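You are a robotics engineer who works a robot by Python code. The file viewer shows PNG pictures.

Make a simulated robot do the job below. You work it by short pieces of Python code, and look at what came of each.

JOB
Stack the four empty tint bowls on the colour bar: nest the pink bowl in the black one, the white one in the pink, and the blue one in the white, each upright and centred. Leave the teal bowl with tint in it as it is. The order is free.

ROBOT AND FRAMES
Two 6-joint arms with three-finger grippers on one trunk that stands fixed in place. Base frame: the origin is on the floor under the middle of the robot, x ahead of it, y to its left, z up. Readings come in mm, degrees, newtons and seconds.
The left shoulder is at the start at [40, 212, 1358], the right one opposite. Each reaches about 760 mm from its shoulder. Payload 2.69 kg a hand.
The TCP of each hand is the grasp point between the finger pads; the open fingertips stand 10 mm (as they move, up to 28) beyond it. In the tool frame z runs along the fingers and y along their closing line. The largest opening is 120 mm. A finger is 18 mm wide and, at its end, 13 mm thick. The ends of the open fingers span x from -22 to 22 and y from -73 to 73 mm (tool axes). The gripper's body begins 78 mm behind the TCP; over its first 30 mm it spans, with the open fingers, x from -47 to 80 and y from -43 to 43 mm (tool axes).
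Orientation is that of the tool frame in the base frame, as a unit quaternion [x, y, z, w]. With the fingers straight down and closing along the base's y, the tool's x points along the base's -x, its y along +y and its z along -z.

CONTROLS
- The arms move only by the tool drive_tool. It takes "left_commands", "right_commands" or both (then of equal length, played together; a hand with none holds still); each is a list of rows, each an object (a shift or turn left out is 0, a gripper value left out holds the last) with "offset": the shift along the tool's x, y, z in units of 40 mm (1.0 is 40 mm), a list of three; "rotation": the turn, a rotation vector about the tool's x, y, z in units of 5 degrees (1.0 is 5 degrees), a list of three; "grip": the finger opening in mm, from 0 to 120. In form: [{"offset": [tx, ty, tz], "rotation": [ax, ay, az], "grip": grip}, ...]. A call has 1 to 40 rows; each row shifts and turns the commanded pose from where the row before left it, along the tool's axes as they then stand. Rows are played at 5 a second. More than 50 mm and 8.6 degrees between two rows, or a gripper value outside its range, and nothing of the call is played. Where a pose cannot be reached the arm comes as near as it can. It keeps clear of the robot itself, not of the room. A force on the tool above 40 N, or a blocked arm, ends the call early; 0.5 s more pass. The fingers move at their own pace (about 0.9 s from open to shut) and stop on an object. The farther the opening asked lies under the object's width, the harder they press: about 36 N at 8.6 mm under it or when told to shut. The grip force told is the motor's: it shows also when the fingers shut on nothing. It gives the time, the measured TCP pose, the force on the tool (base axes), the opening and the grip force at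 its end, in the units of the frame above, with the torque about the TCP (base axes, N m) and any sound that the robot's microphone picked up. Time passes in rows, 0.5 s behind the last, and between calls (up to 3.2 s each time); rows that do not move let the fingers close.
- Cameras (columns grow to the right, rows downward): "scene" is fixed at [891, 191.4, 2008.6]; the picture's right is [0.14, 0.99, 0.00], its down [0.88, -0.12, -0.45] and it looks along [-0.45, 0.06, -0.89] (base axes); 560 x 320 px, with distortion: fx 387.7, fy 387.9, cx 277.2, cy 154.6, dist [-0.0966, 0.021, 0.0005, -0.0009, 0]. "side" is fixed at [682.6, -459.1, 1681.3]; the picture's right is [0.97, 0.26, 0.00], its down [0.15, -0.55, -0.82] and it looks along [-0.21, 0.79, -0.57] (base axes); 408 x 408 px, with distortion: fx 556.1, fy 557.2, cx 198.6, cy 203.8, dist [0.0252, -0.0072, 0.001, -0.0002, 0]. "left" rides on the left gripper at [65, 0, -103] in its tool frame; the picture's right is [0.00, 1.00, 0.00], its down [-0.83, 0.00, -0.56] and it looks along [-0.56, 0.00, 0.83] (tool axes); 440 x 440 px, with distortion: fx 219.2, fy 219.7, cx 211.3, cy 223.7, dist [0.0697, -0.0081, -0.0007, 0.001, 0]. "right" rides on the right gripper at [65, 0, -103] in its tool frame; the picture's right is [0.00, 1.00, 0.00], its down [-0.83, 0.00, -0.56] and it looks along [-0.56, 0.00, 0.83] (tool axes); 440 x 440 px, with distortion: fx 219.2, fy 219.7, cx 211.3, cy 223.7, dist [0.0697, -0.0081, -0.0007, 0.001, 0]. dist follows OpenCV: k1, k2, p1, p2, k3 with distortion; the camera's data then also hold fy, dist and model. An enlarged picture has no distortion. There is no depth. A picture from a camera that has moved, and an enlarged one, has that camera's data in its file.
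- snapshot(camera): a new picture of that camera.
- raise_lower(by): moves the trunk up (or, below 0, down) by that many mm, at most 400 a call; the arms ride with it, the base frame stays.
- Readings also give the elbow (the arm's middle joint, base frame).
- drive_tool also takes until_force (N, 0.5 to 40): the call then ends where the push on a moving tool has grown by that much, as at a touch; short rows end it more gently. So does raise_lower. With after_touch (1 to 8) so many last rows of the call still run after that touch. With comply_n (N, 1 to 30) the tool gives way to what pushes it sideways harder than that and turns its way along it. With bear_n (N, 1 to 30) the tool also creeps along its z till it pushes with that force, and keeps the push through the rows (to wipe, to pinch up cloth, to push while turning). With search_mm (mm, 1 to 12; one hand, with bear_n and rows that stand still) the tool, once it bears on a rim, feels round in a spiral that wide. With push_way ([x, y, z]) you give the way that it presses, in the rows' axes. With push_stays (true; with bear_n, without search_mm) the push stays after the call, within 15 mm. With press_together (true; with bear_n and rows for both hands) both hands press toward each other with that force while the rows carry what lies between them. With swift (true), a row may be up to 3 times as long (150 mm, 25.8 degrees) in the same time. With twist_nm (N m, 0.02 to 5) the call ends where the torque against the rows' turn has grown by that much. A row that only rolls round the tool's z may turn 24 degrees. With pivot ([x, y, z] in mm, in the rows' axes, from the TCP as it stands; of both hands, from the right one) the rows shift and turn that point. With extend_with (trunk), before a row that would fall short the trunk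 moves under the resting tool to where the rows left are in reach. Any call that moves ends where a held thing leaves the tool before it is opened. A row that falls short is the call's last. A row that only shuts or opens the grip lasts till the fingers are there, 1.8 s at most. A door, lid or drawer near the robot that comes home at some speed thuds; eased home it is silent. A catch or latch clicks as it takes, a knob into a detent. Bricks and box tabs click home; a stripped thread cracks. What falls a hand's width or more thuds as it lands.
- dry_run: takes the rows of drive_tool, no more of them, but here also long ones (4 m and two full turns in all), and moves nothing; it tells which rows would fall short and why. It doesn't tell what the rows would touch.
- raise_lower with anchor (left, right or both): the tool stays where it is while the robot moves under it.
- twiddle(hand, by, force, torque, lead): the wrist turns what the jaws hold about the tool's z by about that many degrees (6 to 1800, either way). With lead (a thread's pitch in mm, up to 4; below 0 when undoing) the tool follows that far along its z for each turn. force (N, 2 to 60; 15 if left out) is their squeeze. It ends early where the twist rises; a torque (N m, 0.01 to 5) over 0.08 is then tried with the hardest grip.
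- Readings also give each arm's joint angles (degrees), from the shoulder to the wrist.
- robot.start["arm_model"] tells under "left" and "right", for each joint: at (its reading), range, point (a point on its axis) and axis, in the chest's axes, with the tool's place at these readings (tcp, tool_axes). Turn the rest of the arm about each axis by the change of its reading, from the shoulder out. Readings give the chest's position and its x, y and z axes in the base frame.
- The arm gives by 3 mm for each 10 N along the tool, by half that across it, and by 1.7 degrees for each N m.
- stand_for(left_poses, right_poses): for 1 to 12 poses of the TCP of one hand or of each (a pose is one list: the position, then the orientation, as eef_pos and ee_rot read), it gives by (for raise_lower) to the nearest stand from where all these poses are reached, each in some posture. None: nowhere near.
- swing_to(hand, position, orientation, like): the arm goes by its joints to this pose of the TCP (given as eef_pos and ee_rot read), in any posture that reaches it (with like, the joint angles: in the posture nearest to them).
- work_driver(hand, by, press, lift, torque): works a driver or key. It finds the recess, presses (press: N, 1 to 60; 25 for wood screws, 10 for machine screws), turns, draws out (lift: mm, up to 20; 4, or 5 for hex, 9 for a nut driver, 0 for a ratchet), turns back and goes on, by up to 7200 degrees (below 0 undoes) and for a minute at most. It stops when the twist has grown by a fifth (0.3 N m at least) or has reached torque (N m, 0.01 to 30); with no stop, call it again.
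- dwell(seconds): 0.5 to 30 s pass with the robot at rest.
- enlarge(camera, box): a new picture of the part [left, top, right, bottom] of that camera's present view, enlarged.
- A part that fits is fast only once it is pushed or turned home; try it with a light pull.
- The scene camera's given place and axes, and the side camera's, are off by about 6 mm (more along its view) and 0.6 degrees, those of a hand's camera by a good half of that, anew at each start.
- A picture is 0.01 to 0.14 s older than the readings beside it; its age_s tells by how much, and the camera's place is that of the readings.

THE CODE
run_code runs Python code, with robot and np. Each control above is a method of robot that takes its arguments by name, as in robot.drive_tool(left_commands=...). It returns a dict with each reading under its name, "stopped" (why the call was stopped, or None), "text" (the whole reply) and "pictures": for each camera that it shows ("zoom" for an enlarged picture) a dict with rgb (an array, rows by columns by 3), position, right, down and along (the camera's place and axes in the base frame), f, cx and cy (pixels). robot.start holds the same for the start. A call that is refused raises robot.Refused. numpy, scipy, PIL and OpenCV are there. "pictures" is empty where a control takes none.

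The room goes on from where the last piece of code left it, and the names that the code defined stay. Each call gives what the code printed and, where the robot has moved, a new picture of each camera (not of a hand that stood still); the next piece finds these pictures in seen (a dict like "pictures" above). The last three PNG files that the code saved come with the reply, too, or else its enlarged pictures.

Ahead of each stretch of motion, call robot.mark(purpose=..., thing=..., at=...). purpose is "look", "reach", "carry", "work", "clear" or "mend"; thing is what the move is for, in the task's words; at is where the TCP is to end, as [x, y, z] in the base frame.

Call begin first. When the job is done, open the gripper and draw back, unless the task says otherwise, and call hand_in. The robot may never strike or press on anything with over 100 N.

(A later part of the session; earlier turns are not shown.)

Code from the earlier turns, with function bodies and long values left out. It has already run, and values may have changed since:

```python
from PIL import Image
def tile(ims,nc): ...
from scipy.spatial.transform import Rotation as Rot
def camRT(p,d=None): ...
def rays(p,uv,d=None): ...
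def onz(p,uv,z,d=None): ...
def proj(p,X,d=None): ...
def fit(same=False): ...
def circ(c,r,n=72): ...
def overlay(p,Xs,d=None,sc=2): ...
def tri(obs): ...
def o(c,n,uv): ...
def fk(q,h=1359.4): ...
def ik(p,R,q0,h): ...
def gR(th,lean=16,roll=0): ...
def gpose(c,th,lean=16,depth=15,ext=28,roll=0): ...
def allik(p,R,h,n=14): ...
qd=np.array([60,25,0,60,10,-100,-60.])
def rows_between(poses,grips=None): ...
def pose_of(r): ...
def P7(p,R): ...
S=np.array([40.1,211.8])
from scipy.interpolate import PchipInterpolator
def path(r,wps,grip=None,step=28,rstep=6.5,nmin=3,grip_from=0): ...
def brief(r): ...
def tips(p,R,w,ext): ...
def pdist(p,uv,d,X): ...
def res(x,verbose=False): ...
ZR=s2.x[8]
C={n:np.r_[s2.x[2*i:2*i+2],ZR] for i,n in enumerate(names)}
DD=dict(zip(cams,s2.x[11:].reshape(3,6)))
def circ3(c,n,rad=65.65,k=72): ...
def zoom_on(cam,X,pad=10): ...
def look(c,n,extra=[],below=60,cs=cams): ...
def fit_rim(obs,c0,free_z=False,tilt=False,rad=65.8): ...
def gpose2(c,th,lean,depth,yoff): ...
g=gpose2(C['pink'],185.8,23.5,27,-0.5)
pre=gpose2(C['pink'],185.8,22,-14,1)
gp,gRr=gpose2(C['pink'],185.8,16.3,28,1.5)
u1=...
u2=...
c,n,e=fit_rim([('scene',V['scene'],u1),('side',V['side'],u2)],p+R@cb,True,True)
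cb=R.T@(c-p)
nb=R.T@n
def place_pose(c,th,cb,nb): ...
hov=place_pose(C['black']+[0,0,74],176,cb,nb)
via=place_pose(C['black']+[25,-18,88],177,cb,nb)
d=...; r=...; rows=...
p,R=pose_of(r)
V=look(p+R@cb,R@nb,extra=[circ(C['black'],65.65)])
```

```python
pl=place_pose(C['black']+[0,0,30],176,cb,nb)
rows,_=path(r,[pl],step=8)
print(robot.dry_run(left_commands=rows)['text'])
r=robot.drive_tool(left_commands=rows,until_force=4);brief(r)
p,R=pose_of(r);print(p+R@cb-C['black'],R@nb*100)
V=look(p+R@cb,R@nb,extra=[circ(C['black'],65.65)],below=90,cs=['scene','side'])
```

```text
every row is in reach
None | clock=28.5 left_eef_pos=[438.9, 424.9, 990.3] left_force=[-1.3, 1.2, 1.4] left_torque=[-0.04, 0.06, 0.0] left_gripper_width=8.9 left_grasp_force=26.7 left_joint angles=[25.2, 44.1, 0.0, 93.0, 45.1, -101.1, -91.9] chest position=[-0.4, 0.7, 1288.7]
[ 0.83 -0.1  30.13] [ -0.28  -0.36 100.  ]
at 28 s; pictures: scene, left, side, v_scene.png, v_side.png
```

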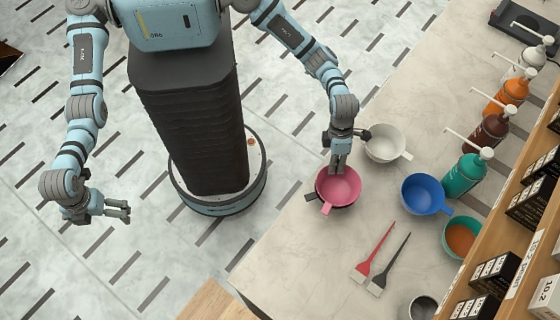

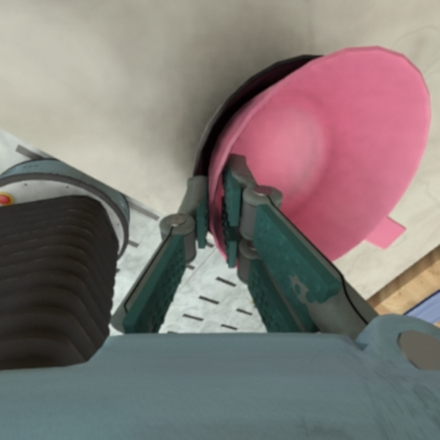

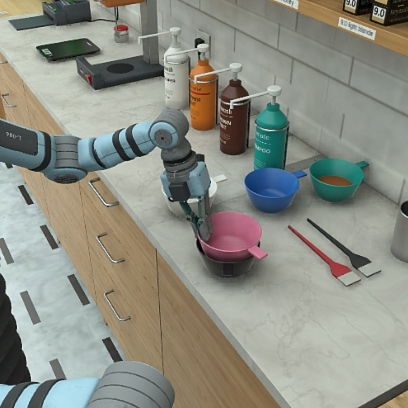

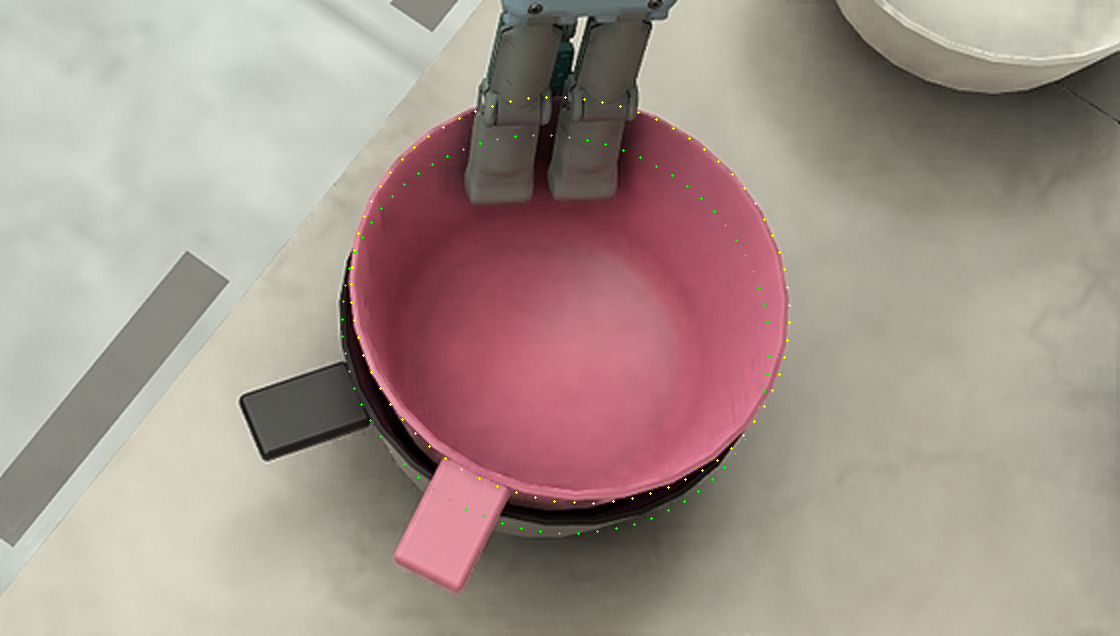

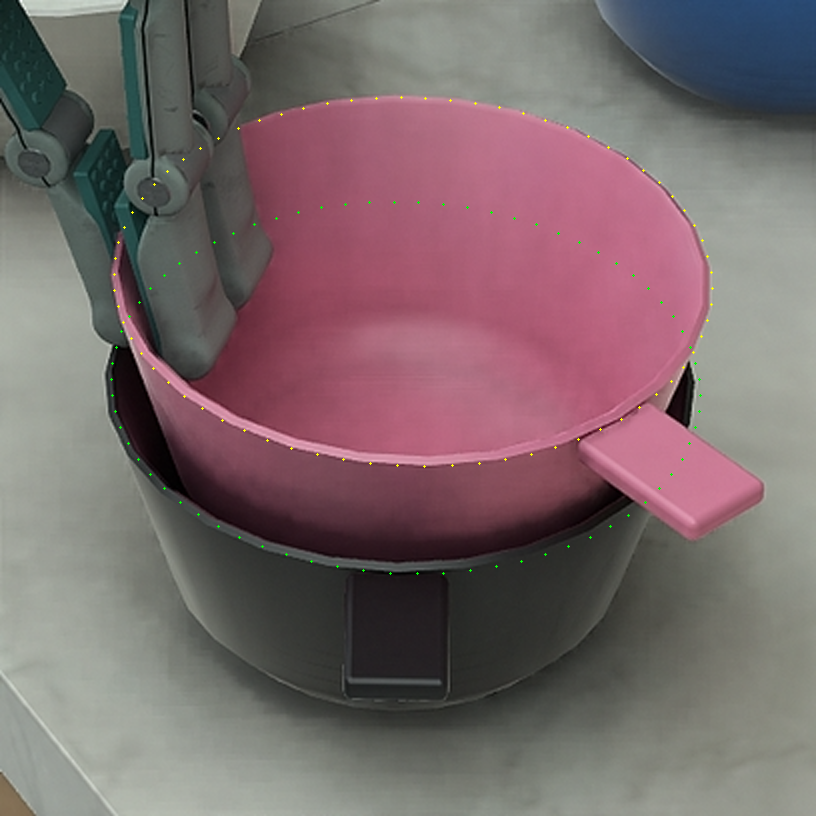

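```python
robot.mark(purpose='clear',thing='pink bowl',at=(p-10*R[:,2]+[0,0,78]).round(0).tolist())
r=robot.drive_tool(left_commands=[{'grip':14},{},{'offset':[0,0,-5/40]},{'offset':[0,0,-5/40],'grip':34}]);brief(r)
if r['stopped'] is None and r['left_gripper_width']>30:
    r=robot.raise_lower(by=78);brief(r)
V=look(C['black']+[0,0,14],np.array([0,0,1.]),extra=[circ(C['black'],65.65)],below=75,cs=['scene','side'])
```

```text
None | clock=30.5 left_eef_pos=[435.6, 424.5, 999.9] left_force=[-1.0, 0.0, 0.1] left_torque=[0.01, 0.02, 0.01] left_gripper_width=33.6 left_grasp_force=0.1 left_joint angles=[25.3, 45.4, 0.0, 94.8, 46.6, -102.4, -90.6] chest position=[-0.4, 1.5, 1288.6]
None | clock=32.0 left_eef_pos=[435.7, 424.9, 1075.2] left_force=[-0.8, 0.5, 0.2] left_torque=[0.02, -0.03, -0.03] left_gripper_width=33.6 left_grasp_force=0.0 left_joint angles=[25.0, 45.1, 0.0, 94.4, 46.3, -101.8, -90.9] chest position=[0.4, -0.5, 1366.5]
at 32 s; pictures: scene, right, left, side, v_scene.png, v_side.png
```

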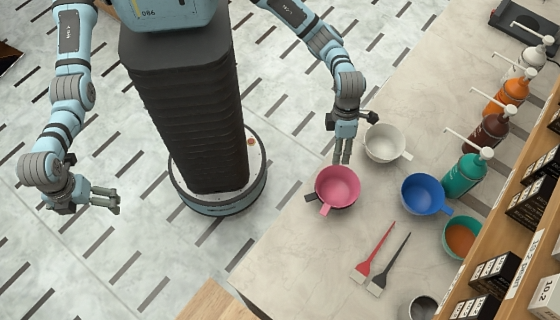

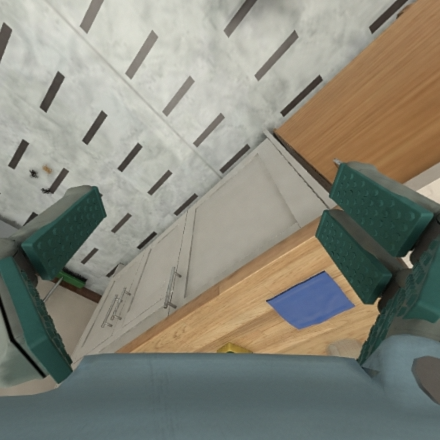

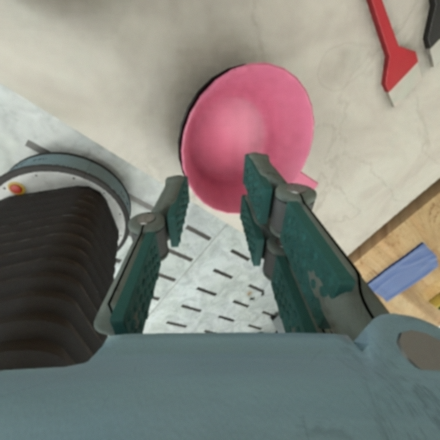

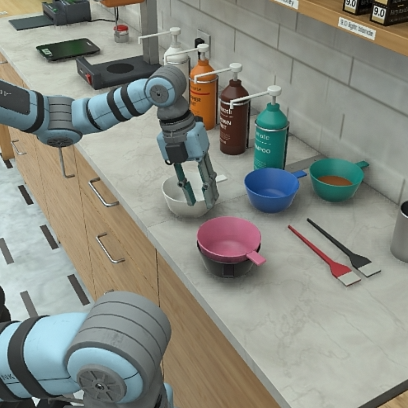

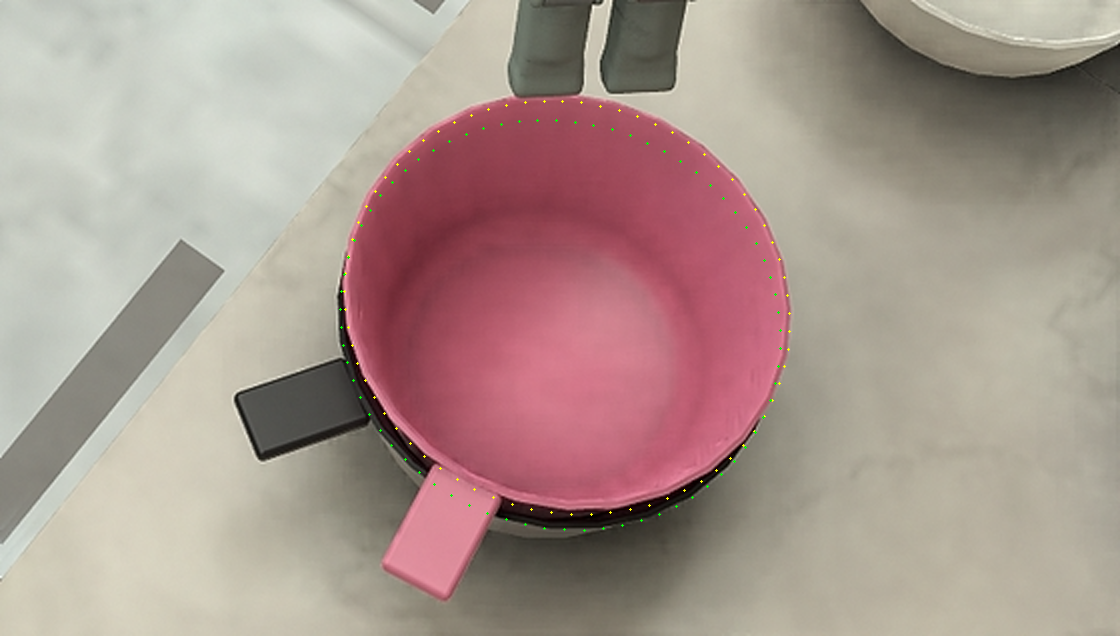

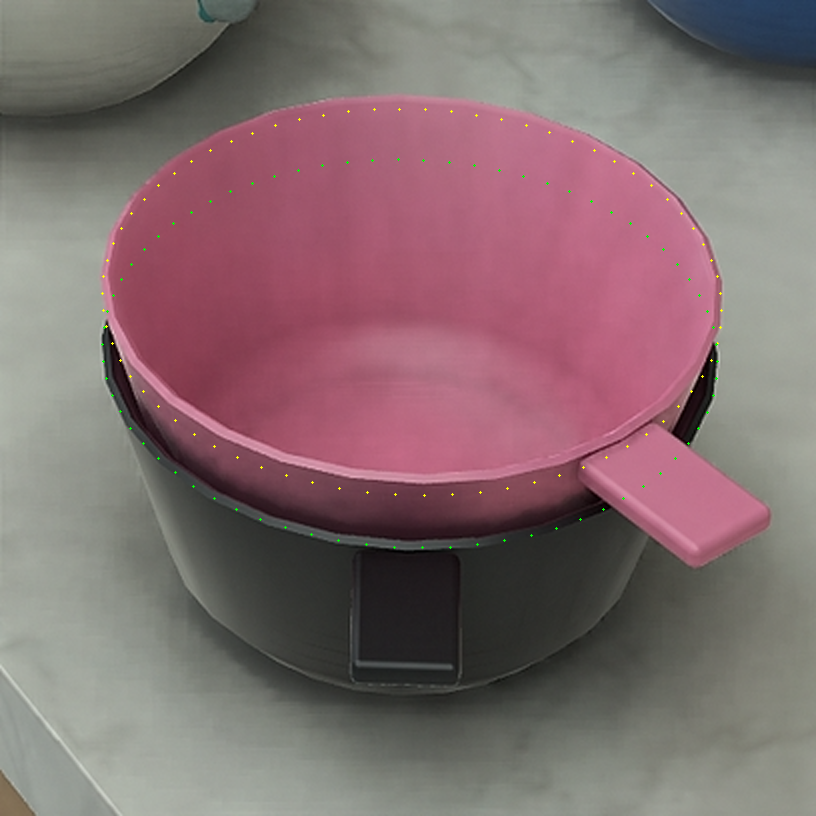

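```python
PITCH=17.5
g=gpose2(C['white'],255,16.2,27,3);pre=gpose2(C['white'],255,16.2,-18,3)
rows,poses=path(r,[pre,g],step=18,rstep=6.8)
q=np.array(r['left_joint angles'])
for ps in poses[::2]+[poses[-1]]:
    q,e=ik(*ps,q,1366);print(ps[0].round(0),q.round(0),round(e,1),'tip z',tips(*ps,34,28)[:,2].min().round())
d=robot.dry_run(left_commands=rows)['text'];print(len(rows),d)
if d=='every row is in reach':
    robot.mark(purpose='reach',thing='white bowl',at=g[0].round(0).tolist())
    r=robot.drive_tool(left_commands=rows);brief(r)
    p,R=pose_of(r);print(R.T@(C['white']-p),g[1].T@(C['white']-g[0]))
    V=look(C['white'],np.array([0,0,1.]),extra=[tips(p,R,34,27.7)],cs=['scene','left'])
```

```text
[ 436.  425. 1075.] [  25.   45.    0.   94.   46. -102.  -91.] 0.0 tip z 1043.0
[ 423.  435. 1075.] [  22.   48.    0.   97.   46. -101.  -79.] 0.0 tip z 1043.0
[ 404.  451. 1072.] [  18.   51.    0.  101.   46. -100.  -61.] 0.0 tip z 1040.0
[ 387.  465. 1066.] [  14.   54.    0.  103.   44. -100.  -46.] 0.0 tip z 1034.0
[ 373.  479. 1058.] [  12.   55.    0.  102.   43. -100.  -34.] 0.0 tip z 1027.0
[ 362.  491. 1048.] [  10.   55.    0.  101.   42. -100.  -25.] 0.0 tip z 1017.0
[ 354.  503. 1037.] [  9.  55.   0.  99.  41. -99. -19.] 0.0 tip z 1005.0
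[ 349.  513. 1024.] [  8.  55.   0.  96.  40. -98. -16.] 0.0 tip z 993.0
[ 346.  522. 1011.] [  8.  54.   0.  93.  39. -95. -15.] 0.0 tip z 979.0
[346. 531. 993.] [  8.  52.   0.  88.  37. -92. -17.] 0.0 tip z 961.0
[348. 537. 967.] [  8.  49.   0.  83.  34. -88. -21.] 0.0 tip z 936.0
[349. 538. 962.] [  9.  49.   0.  82.  33. -87. -21.] 0.0 tip z 930.0
21 every row is in reach
None | clock=36.7 left_eef_pos=[346.9, 537.6, 962.7] left_force=[0.1, 0.2, 0.5] left_torque=[-0.04, 0.0, -0.01] left_gripper_width=33.6 left_grasp_force=0.2 left_joint angles=[8.4, 48.9, 0.0, 82.0, 33.4, -87.5, -21.1] chest position=[0.5, -0.4, 1366.3]
[-2.06 60.62 19.36] [-0.  60.  18.6]
at 37 s; pictures: scene, left, side, v_scene.png, v_left.png
```

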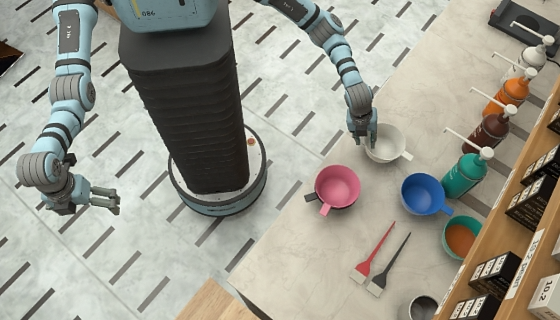

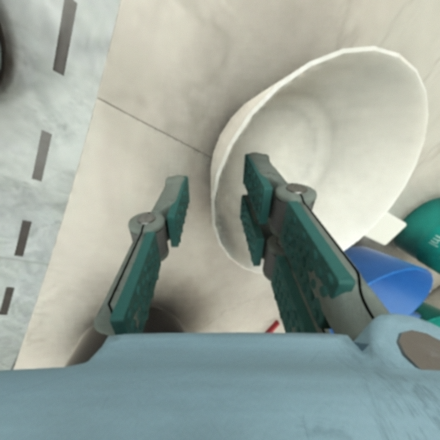

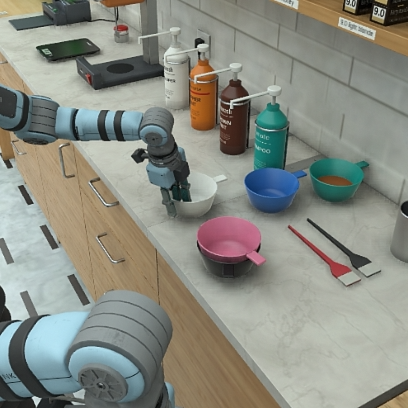

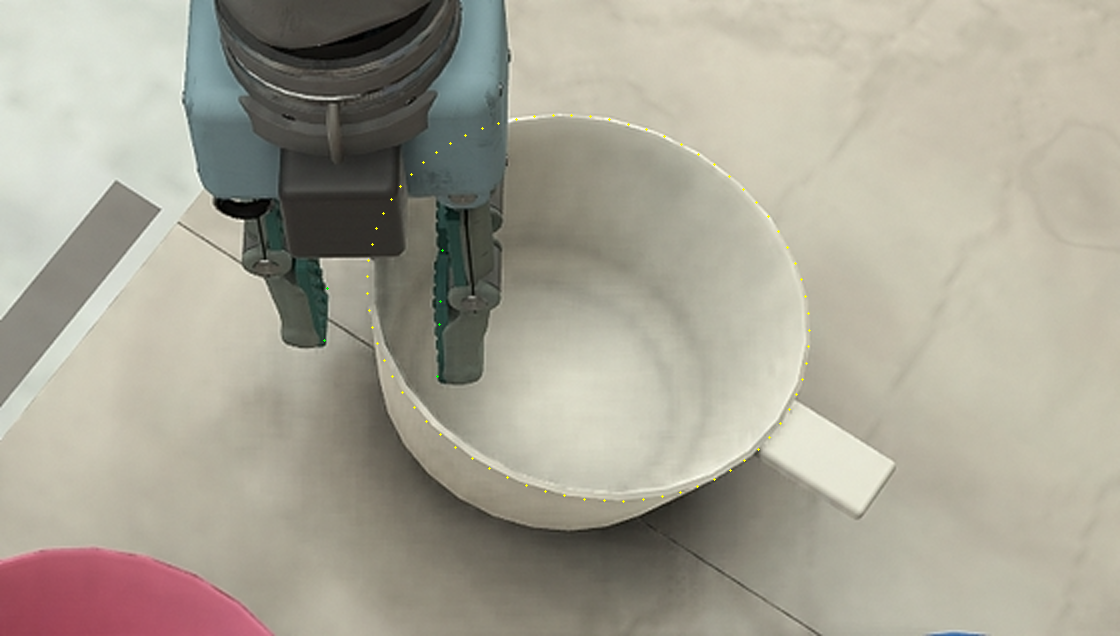

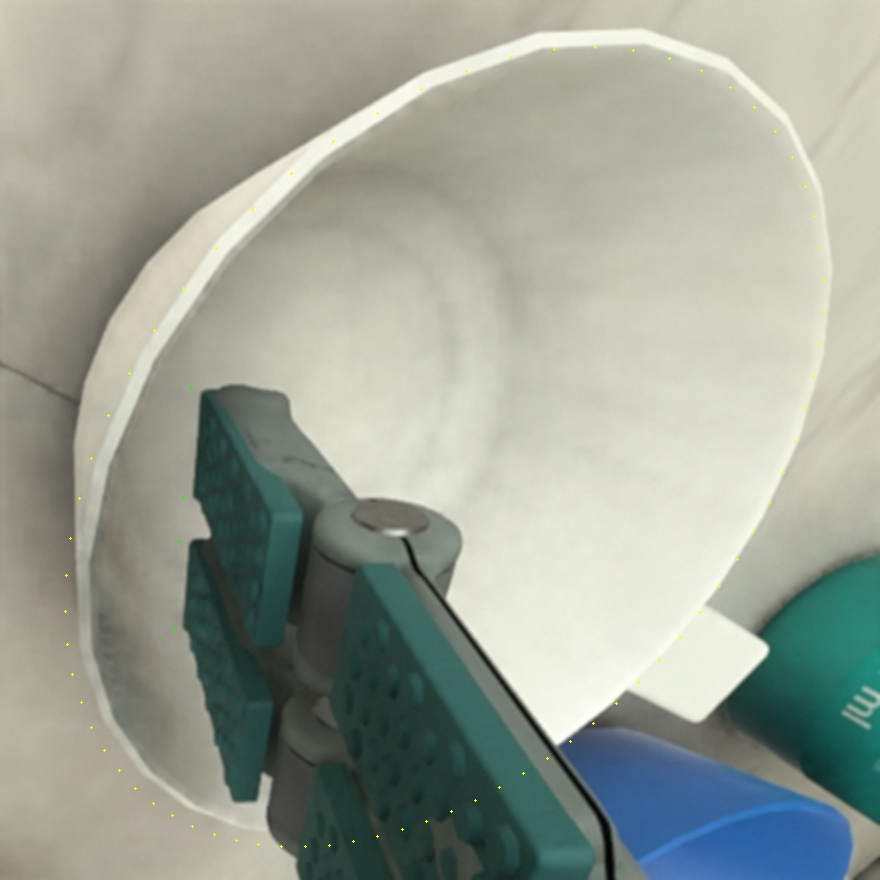

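```python
def path2(r,wps,step=20,rstep=6,up=6,down=3,grip=None):
    p0,R0=pose_of(r)
    Ps=np.array([p0]+[w[0] for w in wps]);Rs=[R0]+[w[1] for w in wps]
    rv=np.array([Rot.from_matrix(R@R0.T).as_rotvec() for R in Rs])
    seg=[max(np.linalg.norm(Ps[i+1]-Ps[i])/step,np.degrees(np.linalg.norm(rv[i+1]-rv[i]))/rstep,1e-3) for i in range(len(wps))]
    s=np.r_[0,np.cumsum(seg)];fp=PchipInterpolator(s,Ps);fr=PchipInterpolator(s,rv)
    n=int(np.ceil(s[-1]+(up+down)/2-1))
    w=np.minimum(1,np.minimum((np.arange(n)+1)/up,(n-np.arange(n))/down));u=np.r_[0,np.cumsum(w)]/w.sum()*s[-1]
    poses=[(fp(t),Rot.from_rotvec(fr(t)).as_matrix()@R0) for t in u]
    return rows_between(poses,[grip]*n),poses
def show(poses,r,k=2):
    q=np.array(r['left_joint angles']);h=r['chest position'][2]
    for ps in poses[::k]+[poses[-1]]:
        q,e=ik(*ps,q,h);c=ps[0]+ps[1]@cb
        print(ps[0].round(0),q.round(0),round(e,1),'bowl d',np.linalg.norm((c-C['black'])[:2]).round(),'dz',(c[2]-ZR).round(),'elbow',fk(q,h)[2][3].round(0))
wps=[place_pose(C['white']+[2,-6,45],254,cb,nb),place_pose([410,535,ZR+102],238,cb,nb),place_pose([475,450,ZR+106],214,cb,nb),place_pose(C['black']+[0,0,PITCH+70],210,cb,nb)]
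rows,poses=path2(r,wps);show(poses,r)
rows=[{'grip':3},{}]+rows
d=robot.dry_run(left_commands=rows)['text'];print(len(rows),d)
if d=='every row is in reach':
    robot.mark(purpose='carry',thing='white bowl',at=place_pose(C['black']+[0,0,PITCH+29],210,cb,nb)[0].round(0).tolist())
    r=robot.drive_tool(left_commands=rows);brief(r)
    p,R=pose_of(r);print(p+R@cb-C['black'],R@nb*100)
    V=look(p+R@cb,R@nb,extra=[circ(C['black']+[0,0,PITCH],65.65)])
```

```text
[347. 538. 963.] [  8.  49.   0.  82.  34. -87. -21.] 0.0 bowl d 224.0 dz 2.0 elbow [  96.  433. 1180.]
[347. 537. 973.] [  8.  50.   0.  84.  35. -89. -20.] 0.0 bowl d 223.0 dz 13.0 elbow [  95.  437. 1185.]
[349. 535. 996.] [  9.  52.   0.  87.  37. -92. -19.] 0.0 bowl d 220.0 dz 36.0 elbow [  95.  444. 1194.]
[ 356.  523. 1028.] [ 11.  54.   0.  93.  39. -98. -20.] 0.0 bowl d 203.0 dz 68.0 elbow [  99.  450. 1204.]
[ 370.  494. 1058.] [  15.   53.    0.   99.   40. -104.  -25.] 0.0 bowl d 163.0 dz 97.0 elbow [ 111.  447. 1204.]
[ 388.  464. 1064.] [  18.   48.    0.  101.   37. -107.  -35.] 0.0 bowl d 118.0 dz 104.0 elbow [ 127.  430. 1189.]
[ 412.  431. 1066.] [  22.   41.    0.  102.   33. -109.  -48.] 0.0 bowl d 63.0 dz 106.0 elbow [ 148.  406. 1173.]
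[ 435.  402. 1060.] [  26.   34.    0.   99.   26. -110.  -57.] 0.0 bowl d 18.0 dz 100.0 elbow [ 171.  375. 1159.]
[ 446.  390. 1048.] [  27.   30.    0.   97.   22. -109.  -60.] 0.0 bowl d 0.0 dz 88.0 elbow [ 179.  358. 1152.]
[ 446.  390. 1048.] [  27.   30.    0.   97.   22. -109.  -60.] 0.0 bowl d 0.0 dz 88.0 elbow [ 179.  358. 1152.]
18 every row is in reach
None | clock=41.2 left_eef_pos=[446.2, 389.0, 1049.5] left_force=[0.3, -1.0, -0.3] left_torque=[-0.03, 0.03, -0.02] left_gripper_width=8.9 left_grasp_force=26.8 left_joint angles=[26.7, 29.5, 0.0, 97.0, 21.5, -109.1, -60.3] chest position=[0.6, -0.4, 1366.3]
[-0.13 -0.49 89.36] [ -0.15  -0.34 100.  ]
at 41 s; pictures: scene, left, side, v_scene.png, v_side.png, v_left.png
```

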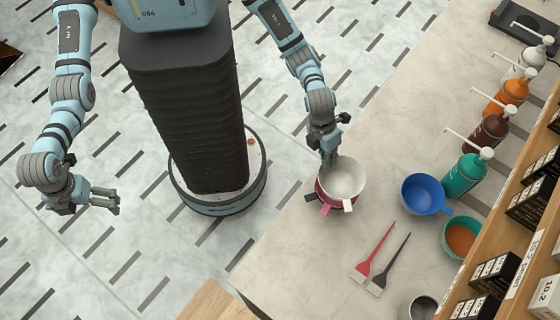

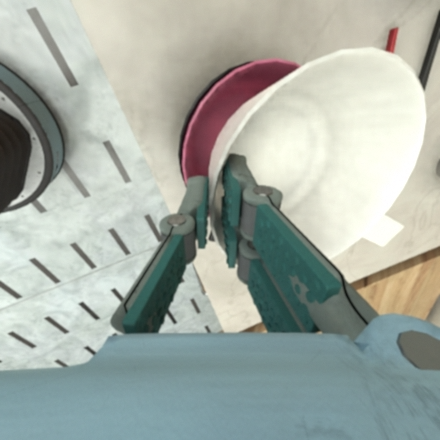

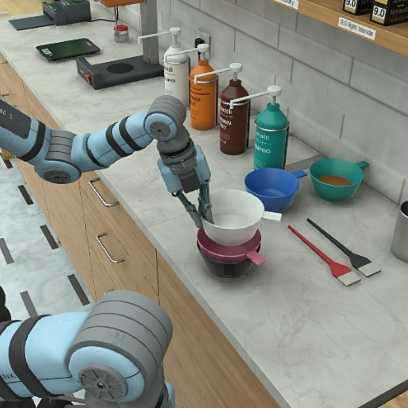

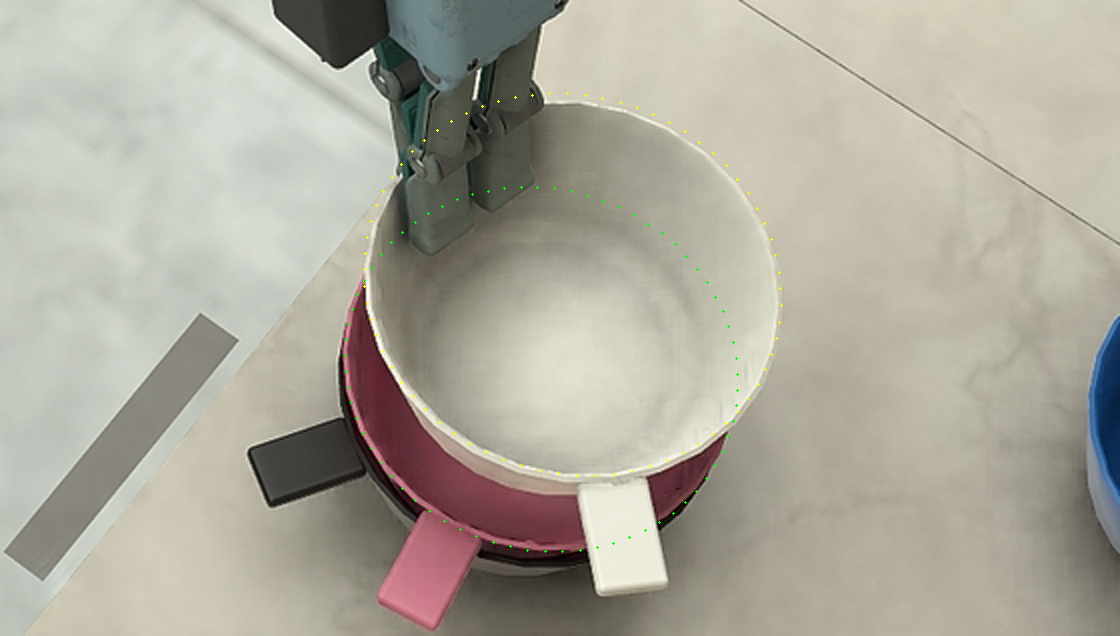

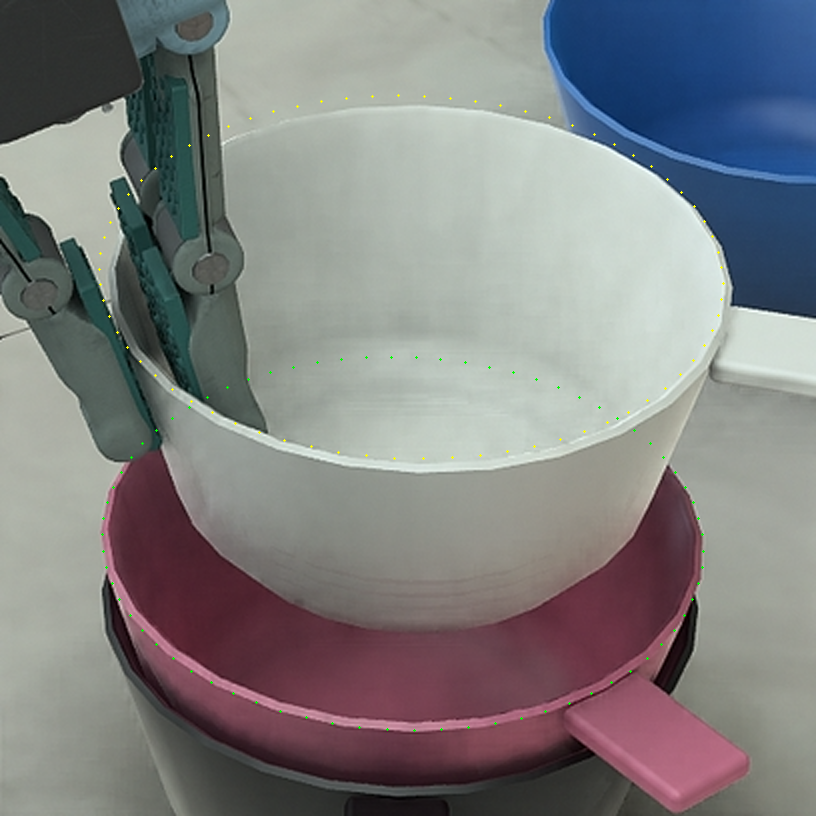

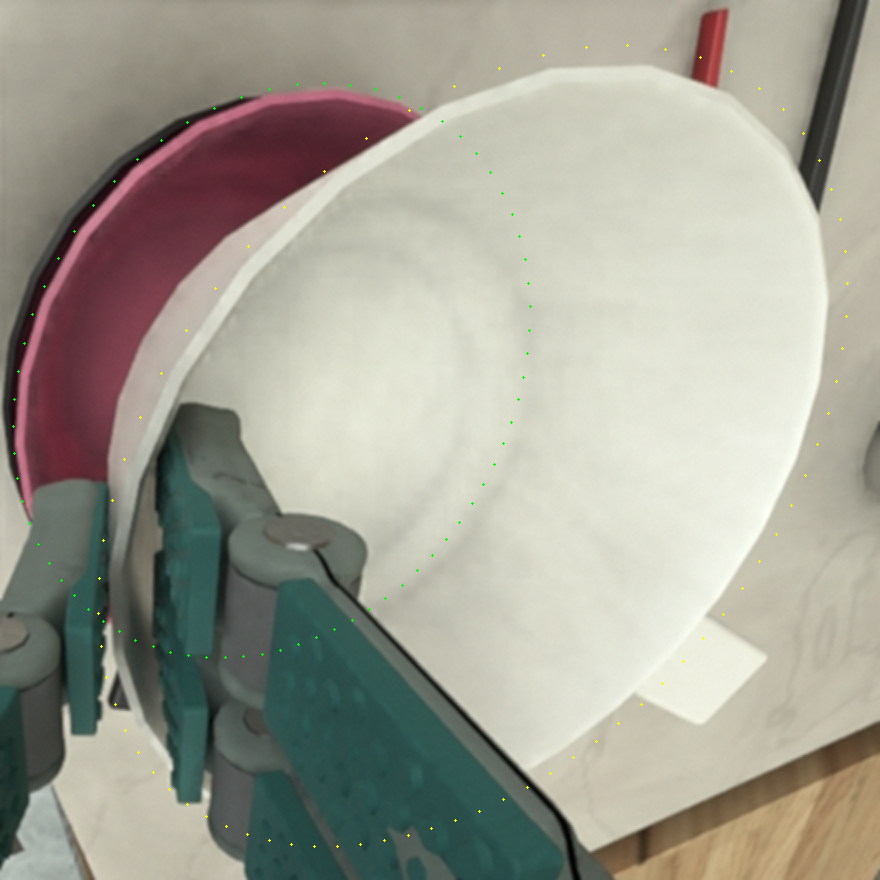

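```python
pl=place_pose(C['black']+[-1.2,0.3,PITCH+30],210,cb,nb)
rows,_=path(r,[pl],step=8)
r=robot.drive_tool(left_commands=rows,until_force=4);brief(r)
p,R=pose_of(r);print(p+R@cb-C['black'],R@nb*100)
V=look(p+R@cb-[0,0,2],R@nb,extra=[circ(C['black']+[0,0,PITCH],65.65)],below=100,cs=['scene','side'])
# plan for blue
print(C['blue'],np.linalg.norm(C['blue'][:2]-S),np.degrees(np.arctan2(*(C['blue'][:2]-S)[::-1])))
zb2=robot.enlarge(camera='scene',box=[385,150,495,250])['pictures']['zoom']
Image.fromarray(overlay(zb2,[circ(C['blue'],65.65)],DD['scene'])).save('a.png')
```

```text
None | clock=43.4 left_eef_pos=[445.2, 389.4, 1007.3] left_force=[-0.1, 0.4, 1.7] left_torque=[0.01, 0.05, -0.03] left_gripper_width=8.9 left_grasp_force=27.4 left_joint angles=[22.8, 27.8, 0.0, 92.8, 19.3, -101.3, -61.4] chest position=[-1.4, -0.2, 1367.4]
[-1.23  0.08 47.2 ] [ -0.09  -0.57 100.  ]
[549.31 669.24 960.65] 684.5063328928056 41.93452118964256
at 43 s; pictures: scene, left, side, v_scene.png, v_side.png, a.png
```

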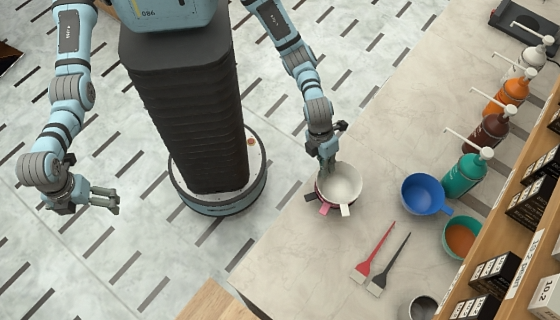

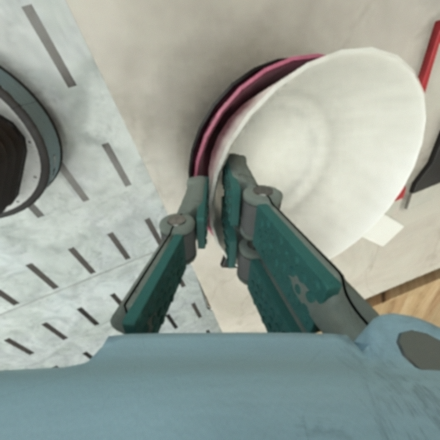

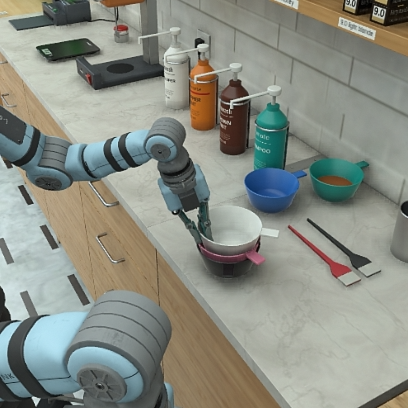

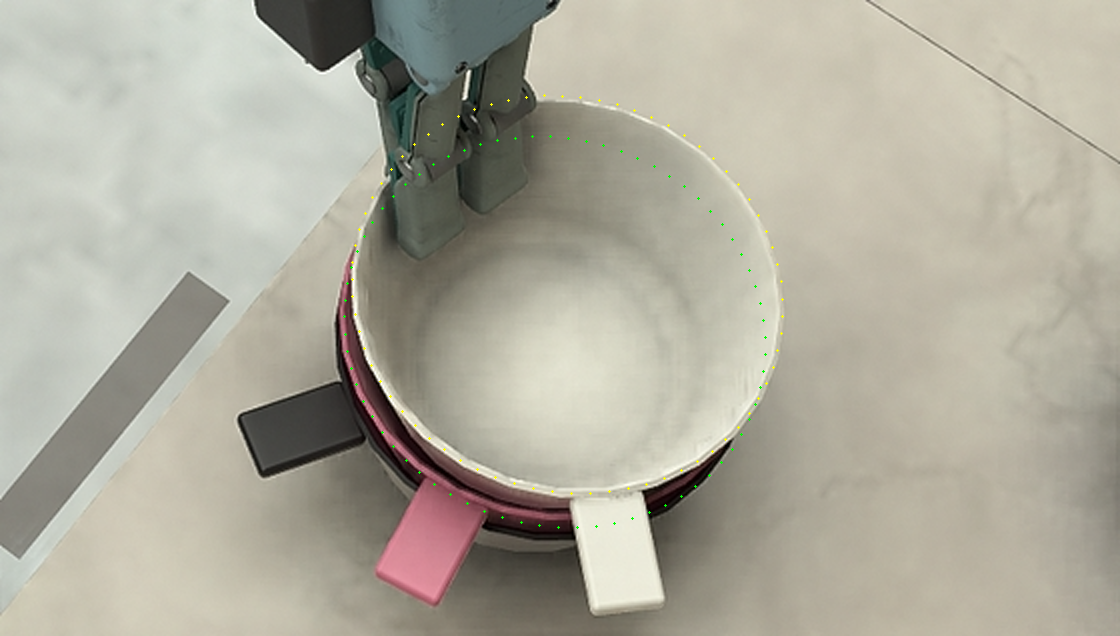

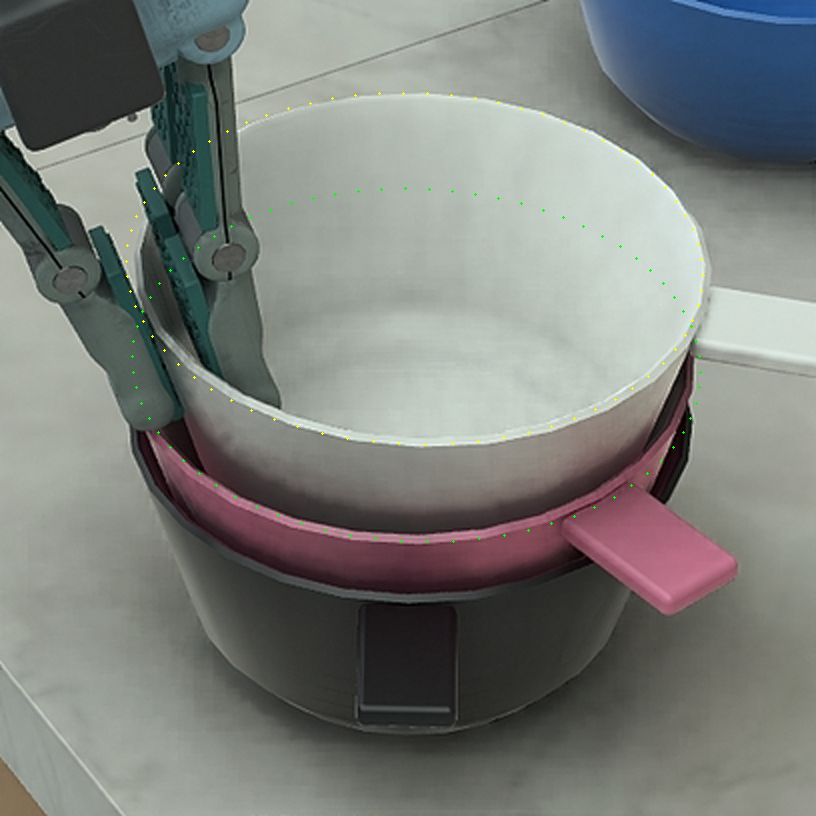

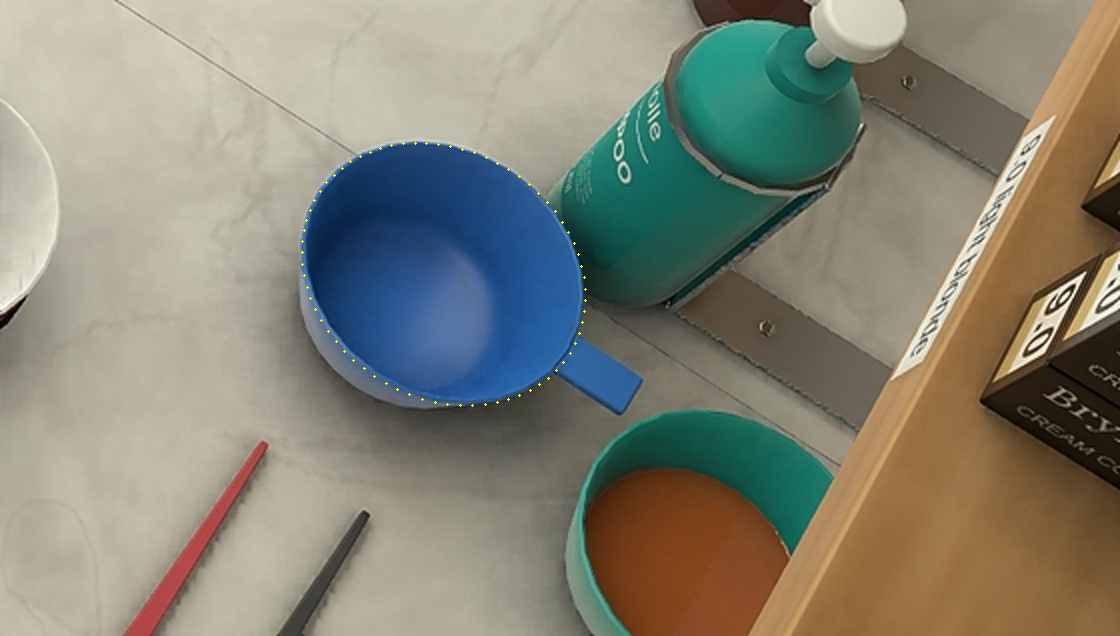

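```python
def release(r,thing,extra):
    p,R=pose_of(r)
    rows=[{'grip':14},{},{'offset':[0,0,-5/40]},{'offset':[0,0,-9/40],'grip':34}]+[{'offset':[0,0,-e/40]} for e in extra]
    print(robot.dry_run(left_commands=rows)['text'])
    robot.mark(purpose='clear',thing=thing,at=(p-(14+sum(extra))*R[:,2]).round(0).tolist())
    r=robot.drive_tool(left_commands=rows);brief(r);return r
r=release(r,'white bowl',[13,9])
g=gpose2(C['blue'],222,24,27,-0.5);pre=gpose2(C['blue'],222,24,-20,-0.5)
print(ik(*g,qd,1205))
p,R=pose_of(r)
rows,poses=path2(r,[(p+[3,25,45],gR(212,18)[0]),(pre[0]+[0,0,160],pre[1])],step=28,up=2.5,down=2.5);show(poses,r)
d=robot.dry_run(left_commands=rows)['text'];print(len(rows),d)
if d=='every row is in reach' and r['stopped'] is None:
    robot.mark(purpose='reach',thing='blue bowl',at=g[0].round(0).tolist())
    r=robot.drive_tool(left_commands=rows);brief(r)
V=look(C['black']+[0,0,2*PITCH],np.array([0,0,1.]),extra=[circ(C['black']+[0,0,PITCH],65.65),circ(C['black'],65.65)],below=100,cs=['side'])
Image.fromarray(robot.enlarge(camera='scene',box=[370,60,530,220])['pictures']['zoom']['rgb']).save('a.png')
```

```text
every row is in reach
None | clock=45.0 left_eef_pos=[436.3, 383.8, 1041.3] left_force=[0.3, -0.2, -0.2] left_torque=[0.0, -0.02, 0.01] left_gripper_width=33.7 left_grasp_force=0.1 left_joint angles=[24.0, 29.9, 0.0, 99.4, 22.5, -108.6, -58.7] chest position=[-1.0, -0.4, 1366.8]
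(array([ 67.31,  42.93,   0.  ,  27.08,  13.77, -75.78, -85.91]), np.float64(2.7981162033482633e-13))
[ 436.  384. 1041.] [  24.   30.    0.  100.   23. -108.  -59.] 0.0 bowl d 12.0 dz 81.0 elbow [ 168.  359. 1146.]
[ 438.  398. 1072.] [  27.   34.    0.  101.   26. -111.  -57.] 0.0 bowl d 13.0 dz 113.0 elbow [ 174.  374. 1161.]
[ 443.  430. 1104.] [  30.   39.    0.   99.   30. -112.  -56.] 0.0 bowl d 44.0 dz 147.0 elbow [ 179.  396. 1184.]
[ 451.  470. 1129.] [  35.   44.    0.   93.   32. -110.  -58.] 0.0 bowl d 85.0 dz 174.0 elbow [ 184.  414. 1208.]
[ 462.  517. 1150.] [  41.   46.    0.   82.   31. -106.  -64.] 0.0 bowl d 135.0 dz 195.0 elbow [ 194.  424. 1232.]
[ 476.  574. 1162.] [ 51.  47.   0.  65.  25. -99. -73.] 0.0 bowl d 195.0 dz 209.0 elbow [ 213.  426. 1261.]
[ 486.  612. 1164.] [ 60.  46.   0.  48.  19. -91. -81.] 0.0 bowl d 235.0 dz 212.0 elbow [ 231.  422. 1290.]
[ 486.  612. 1164.] [ 60.  46.   0.  48.  19. -91. -81.] 0.0 bowl d 235.0 dz 212.0 elbow [ 231.  422. 1290.]
12 every row is in reach
None | clock=47.8 left_eef_pos=[489.1, 611.2, 1164.7] left_force=[0.0, 0.4, -0.4] left_torque=[0.01, 0.02, -0.04] left_gripper_width=33.7 left_grasp_force=0.0 left_joint angles=[62.0, 45.3, 0.0, 45.5, 17.6, -90.2, -81.7] chest position=[-0.7, -0.2, 1366.8]
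at 48 s; pictures: scene, left, side, v_side.png, a.png
```

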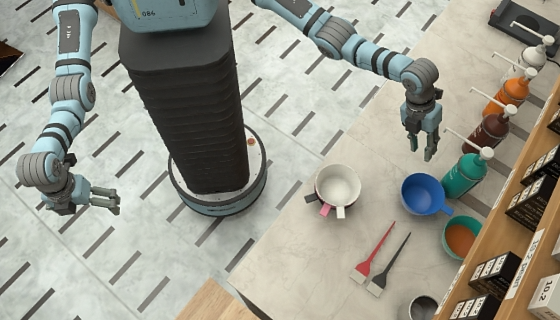

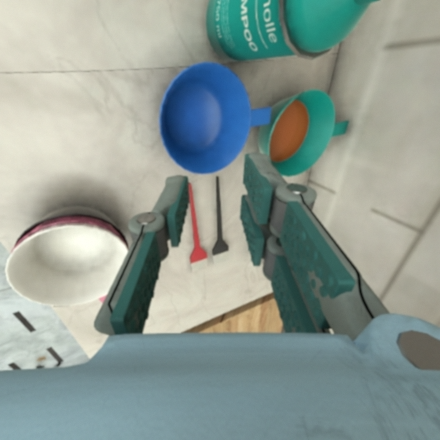

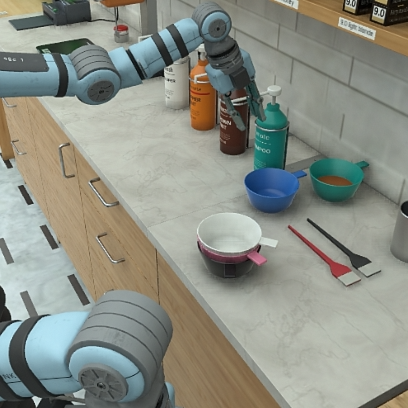

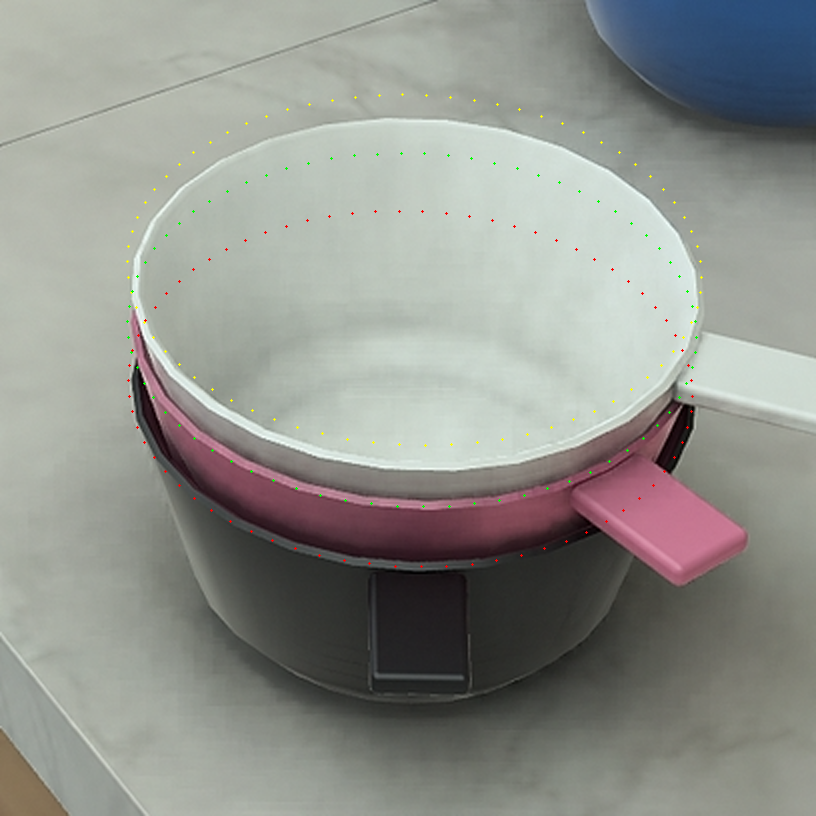

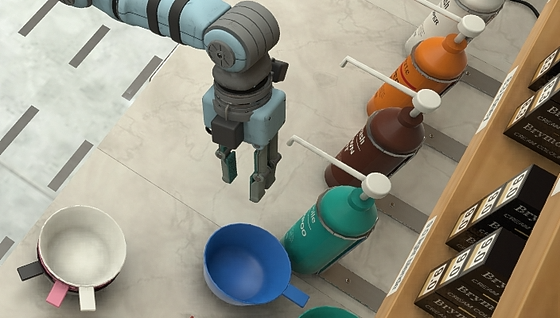

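```python
zs=robot.enlarge(camera='scene',box=[295,155,380,225])['pictures']['zoom']
Image.fromarray(overlay(zs,[circ(C['black']+[0,0,27.5],65.65)],DD['scene'])).save('a.png')
r=robot.raise_lower(by=-160);brief(r)
if r['stopped'] is None:
    rows,_=path(r,[g],step=14)
    d=robot.dry_run(left_commands=rows)['text'];print(len(rows),d)
    if d=='every row is in reach':
        r=robot.drive_tool(left_commands=rows);brief(r)
p,R=pose_of(r);print(R.T@(C['blue']-p),g[1].T@(C['blue']-g[0]))
V=look(C['blue'],np.array([0,0,1.]),extra=[tips(p,R,34,27.7)],cs=['side','left'])
```

```text
None | clock=50.3 left_eef_pos=[488.6, 613.3, 1005.5] left_force=[-0.7, 0.3, 0.1] left_torque=[-0.01, 0.02, 0.0] left_gripper_width=33.7 left_grasp_force=0.1 left_joint angles=[61.8, 45.2, 0.0, 46.1, 17.4, -90.1, -81.4] chest position=[-0.5, 0.9, 1206.9]
5 every row is in reach
None | clock=51.7 left_eef_pos=[500.7, 624.1, 957.4] left_force=[-0.2, -0.4, 1.3] left_torque=[0.02, 0.0, 0.03] left_gripper_width=33.7 left_grasp_force=0.0 left_joint angles=[66.5, 42.8, 0.0, 27.6, 14.3, -75.6, -85.5] chest position=[-0.1, 0.9, 1206.9]
[ 1.04 61.89 24.08] [-0.   60.43 26.98]
at 52 s; pictures: scene, right, left, side, a.png, v_side.png, v_left.png
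```

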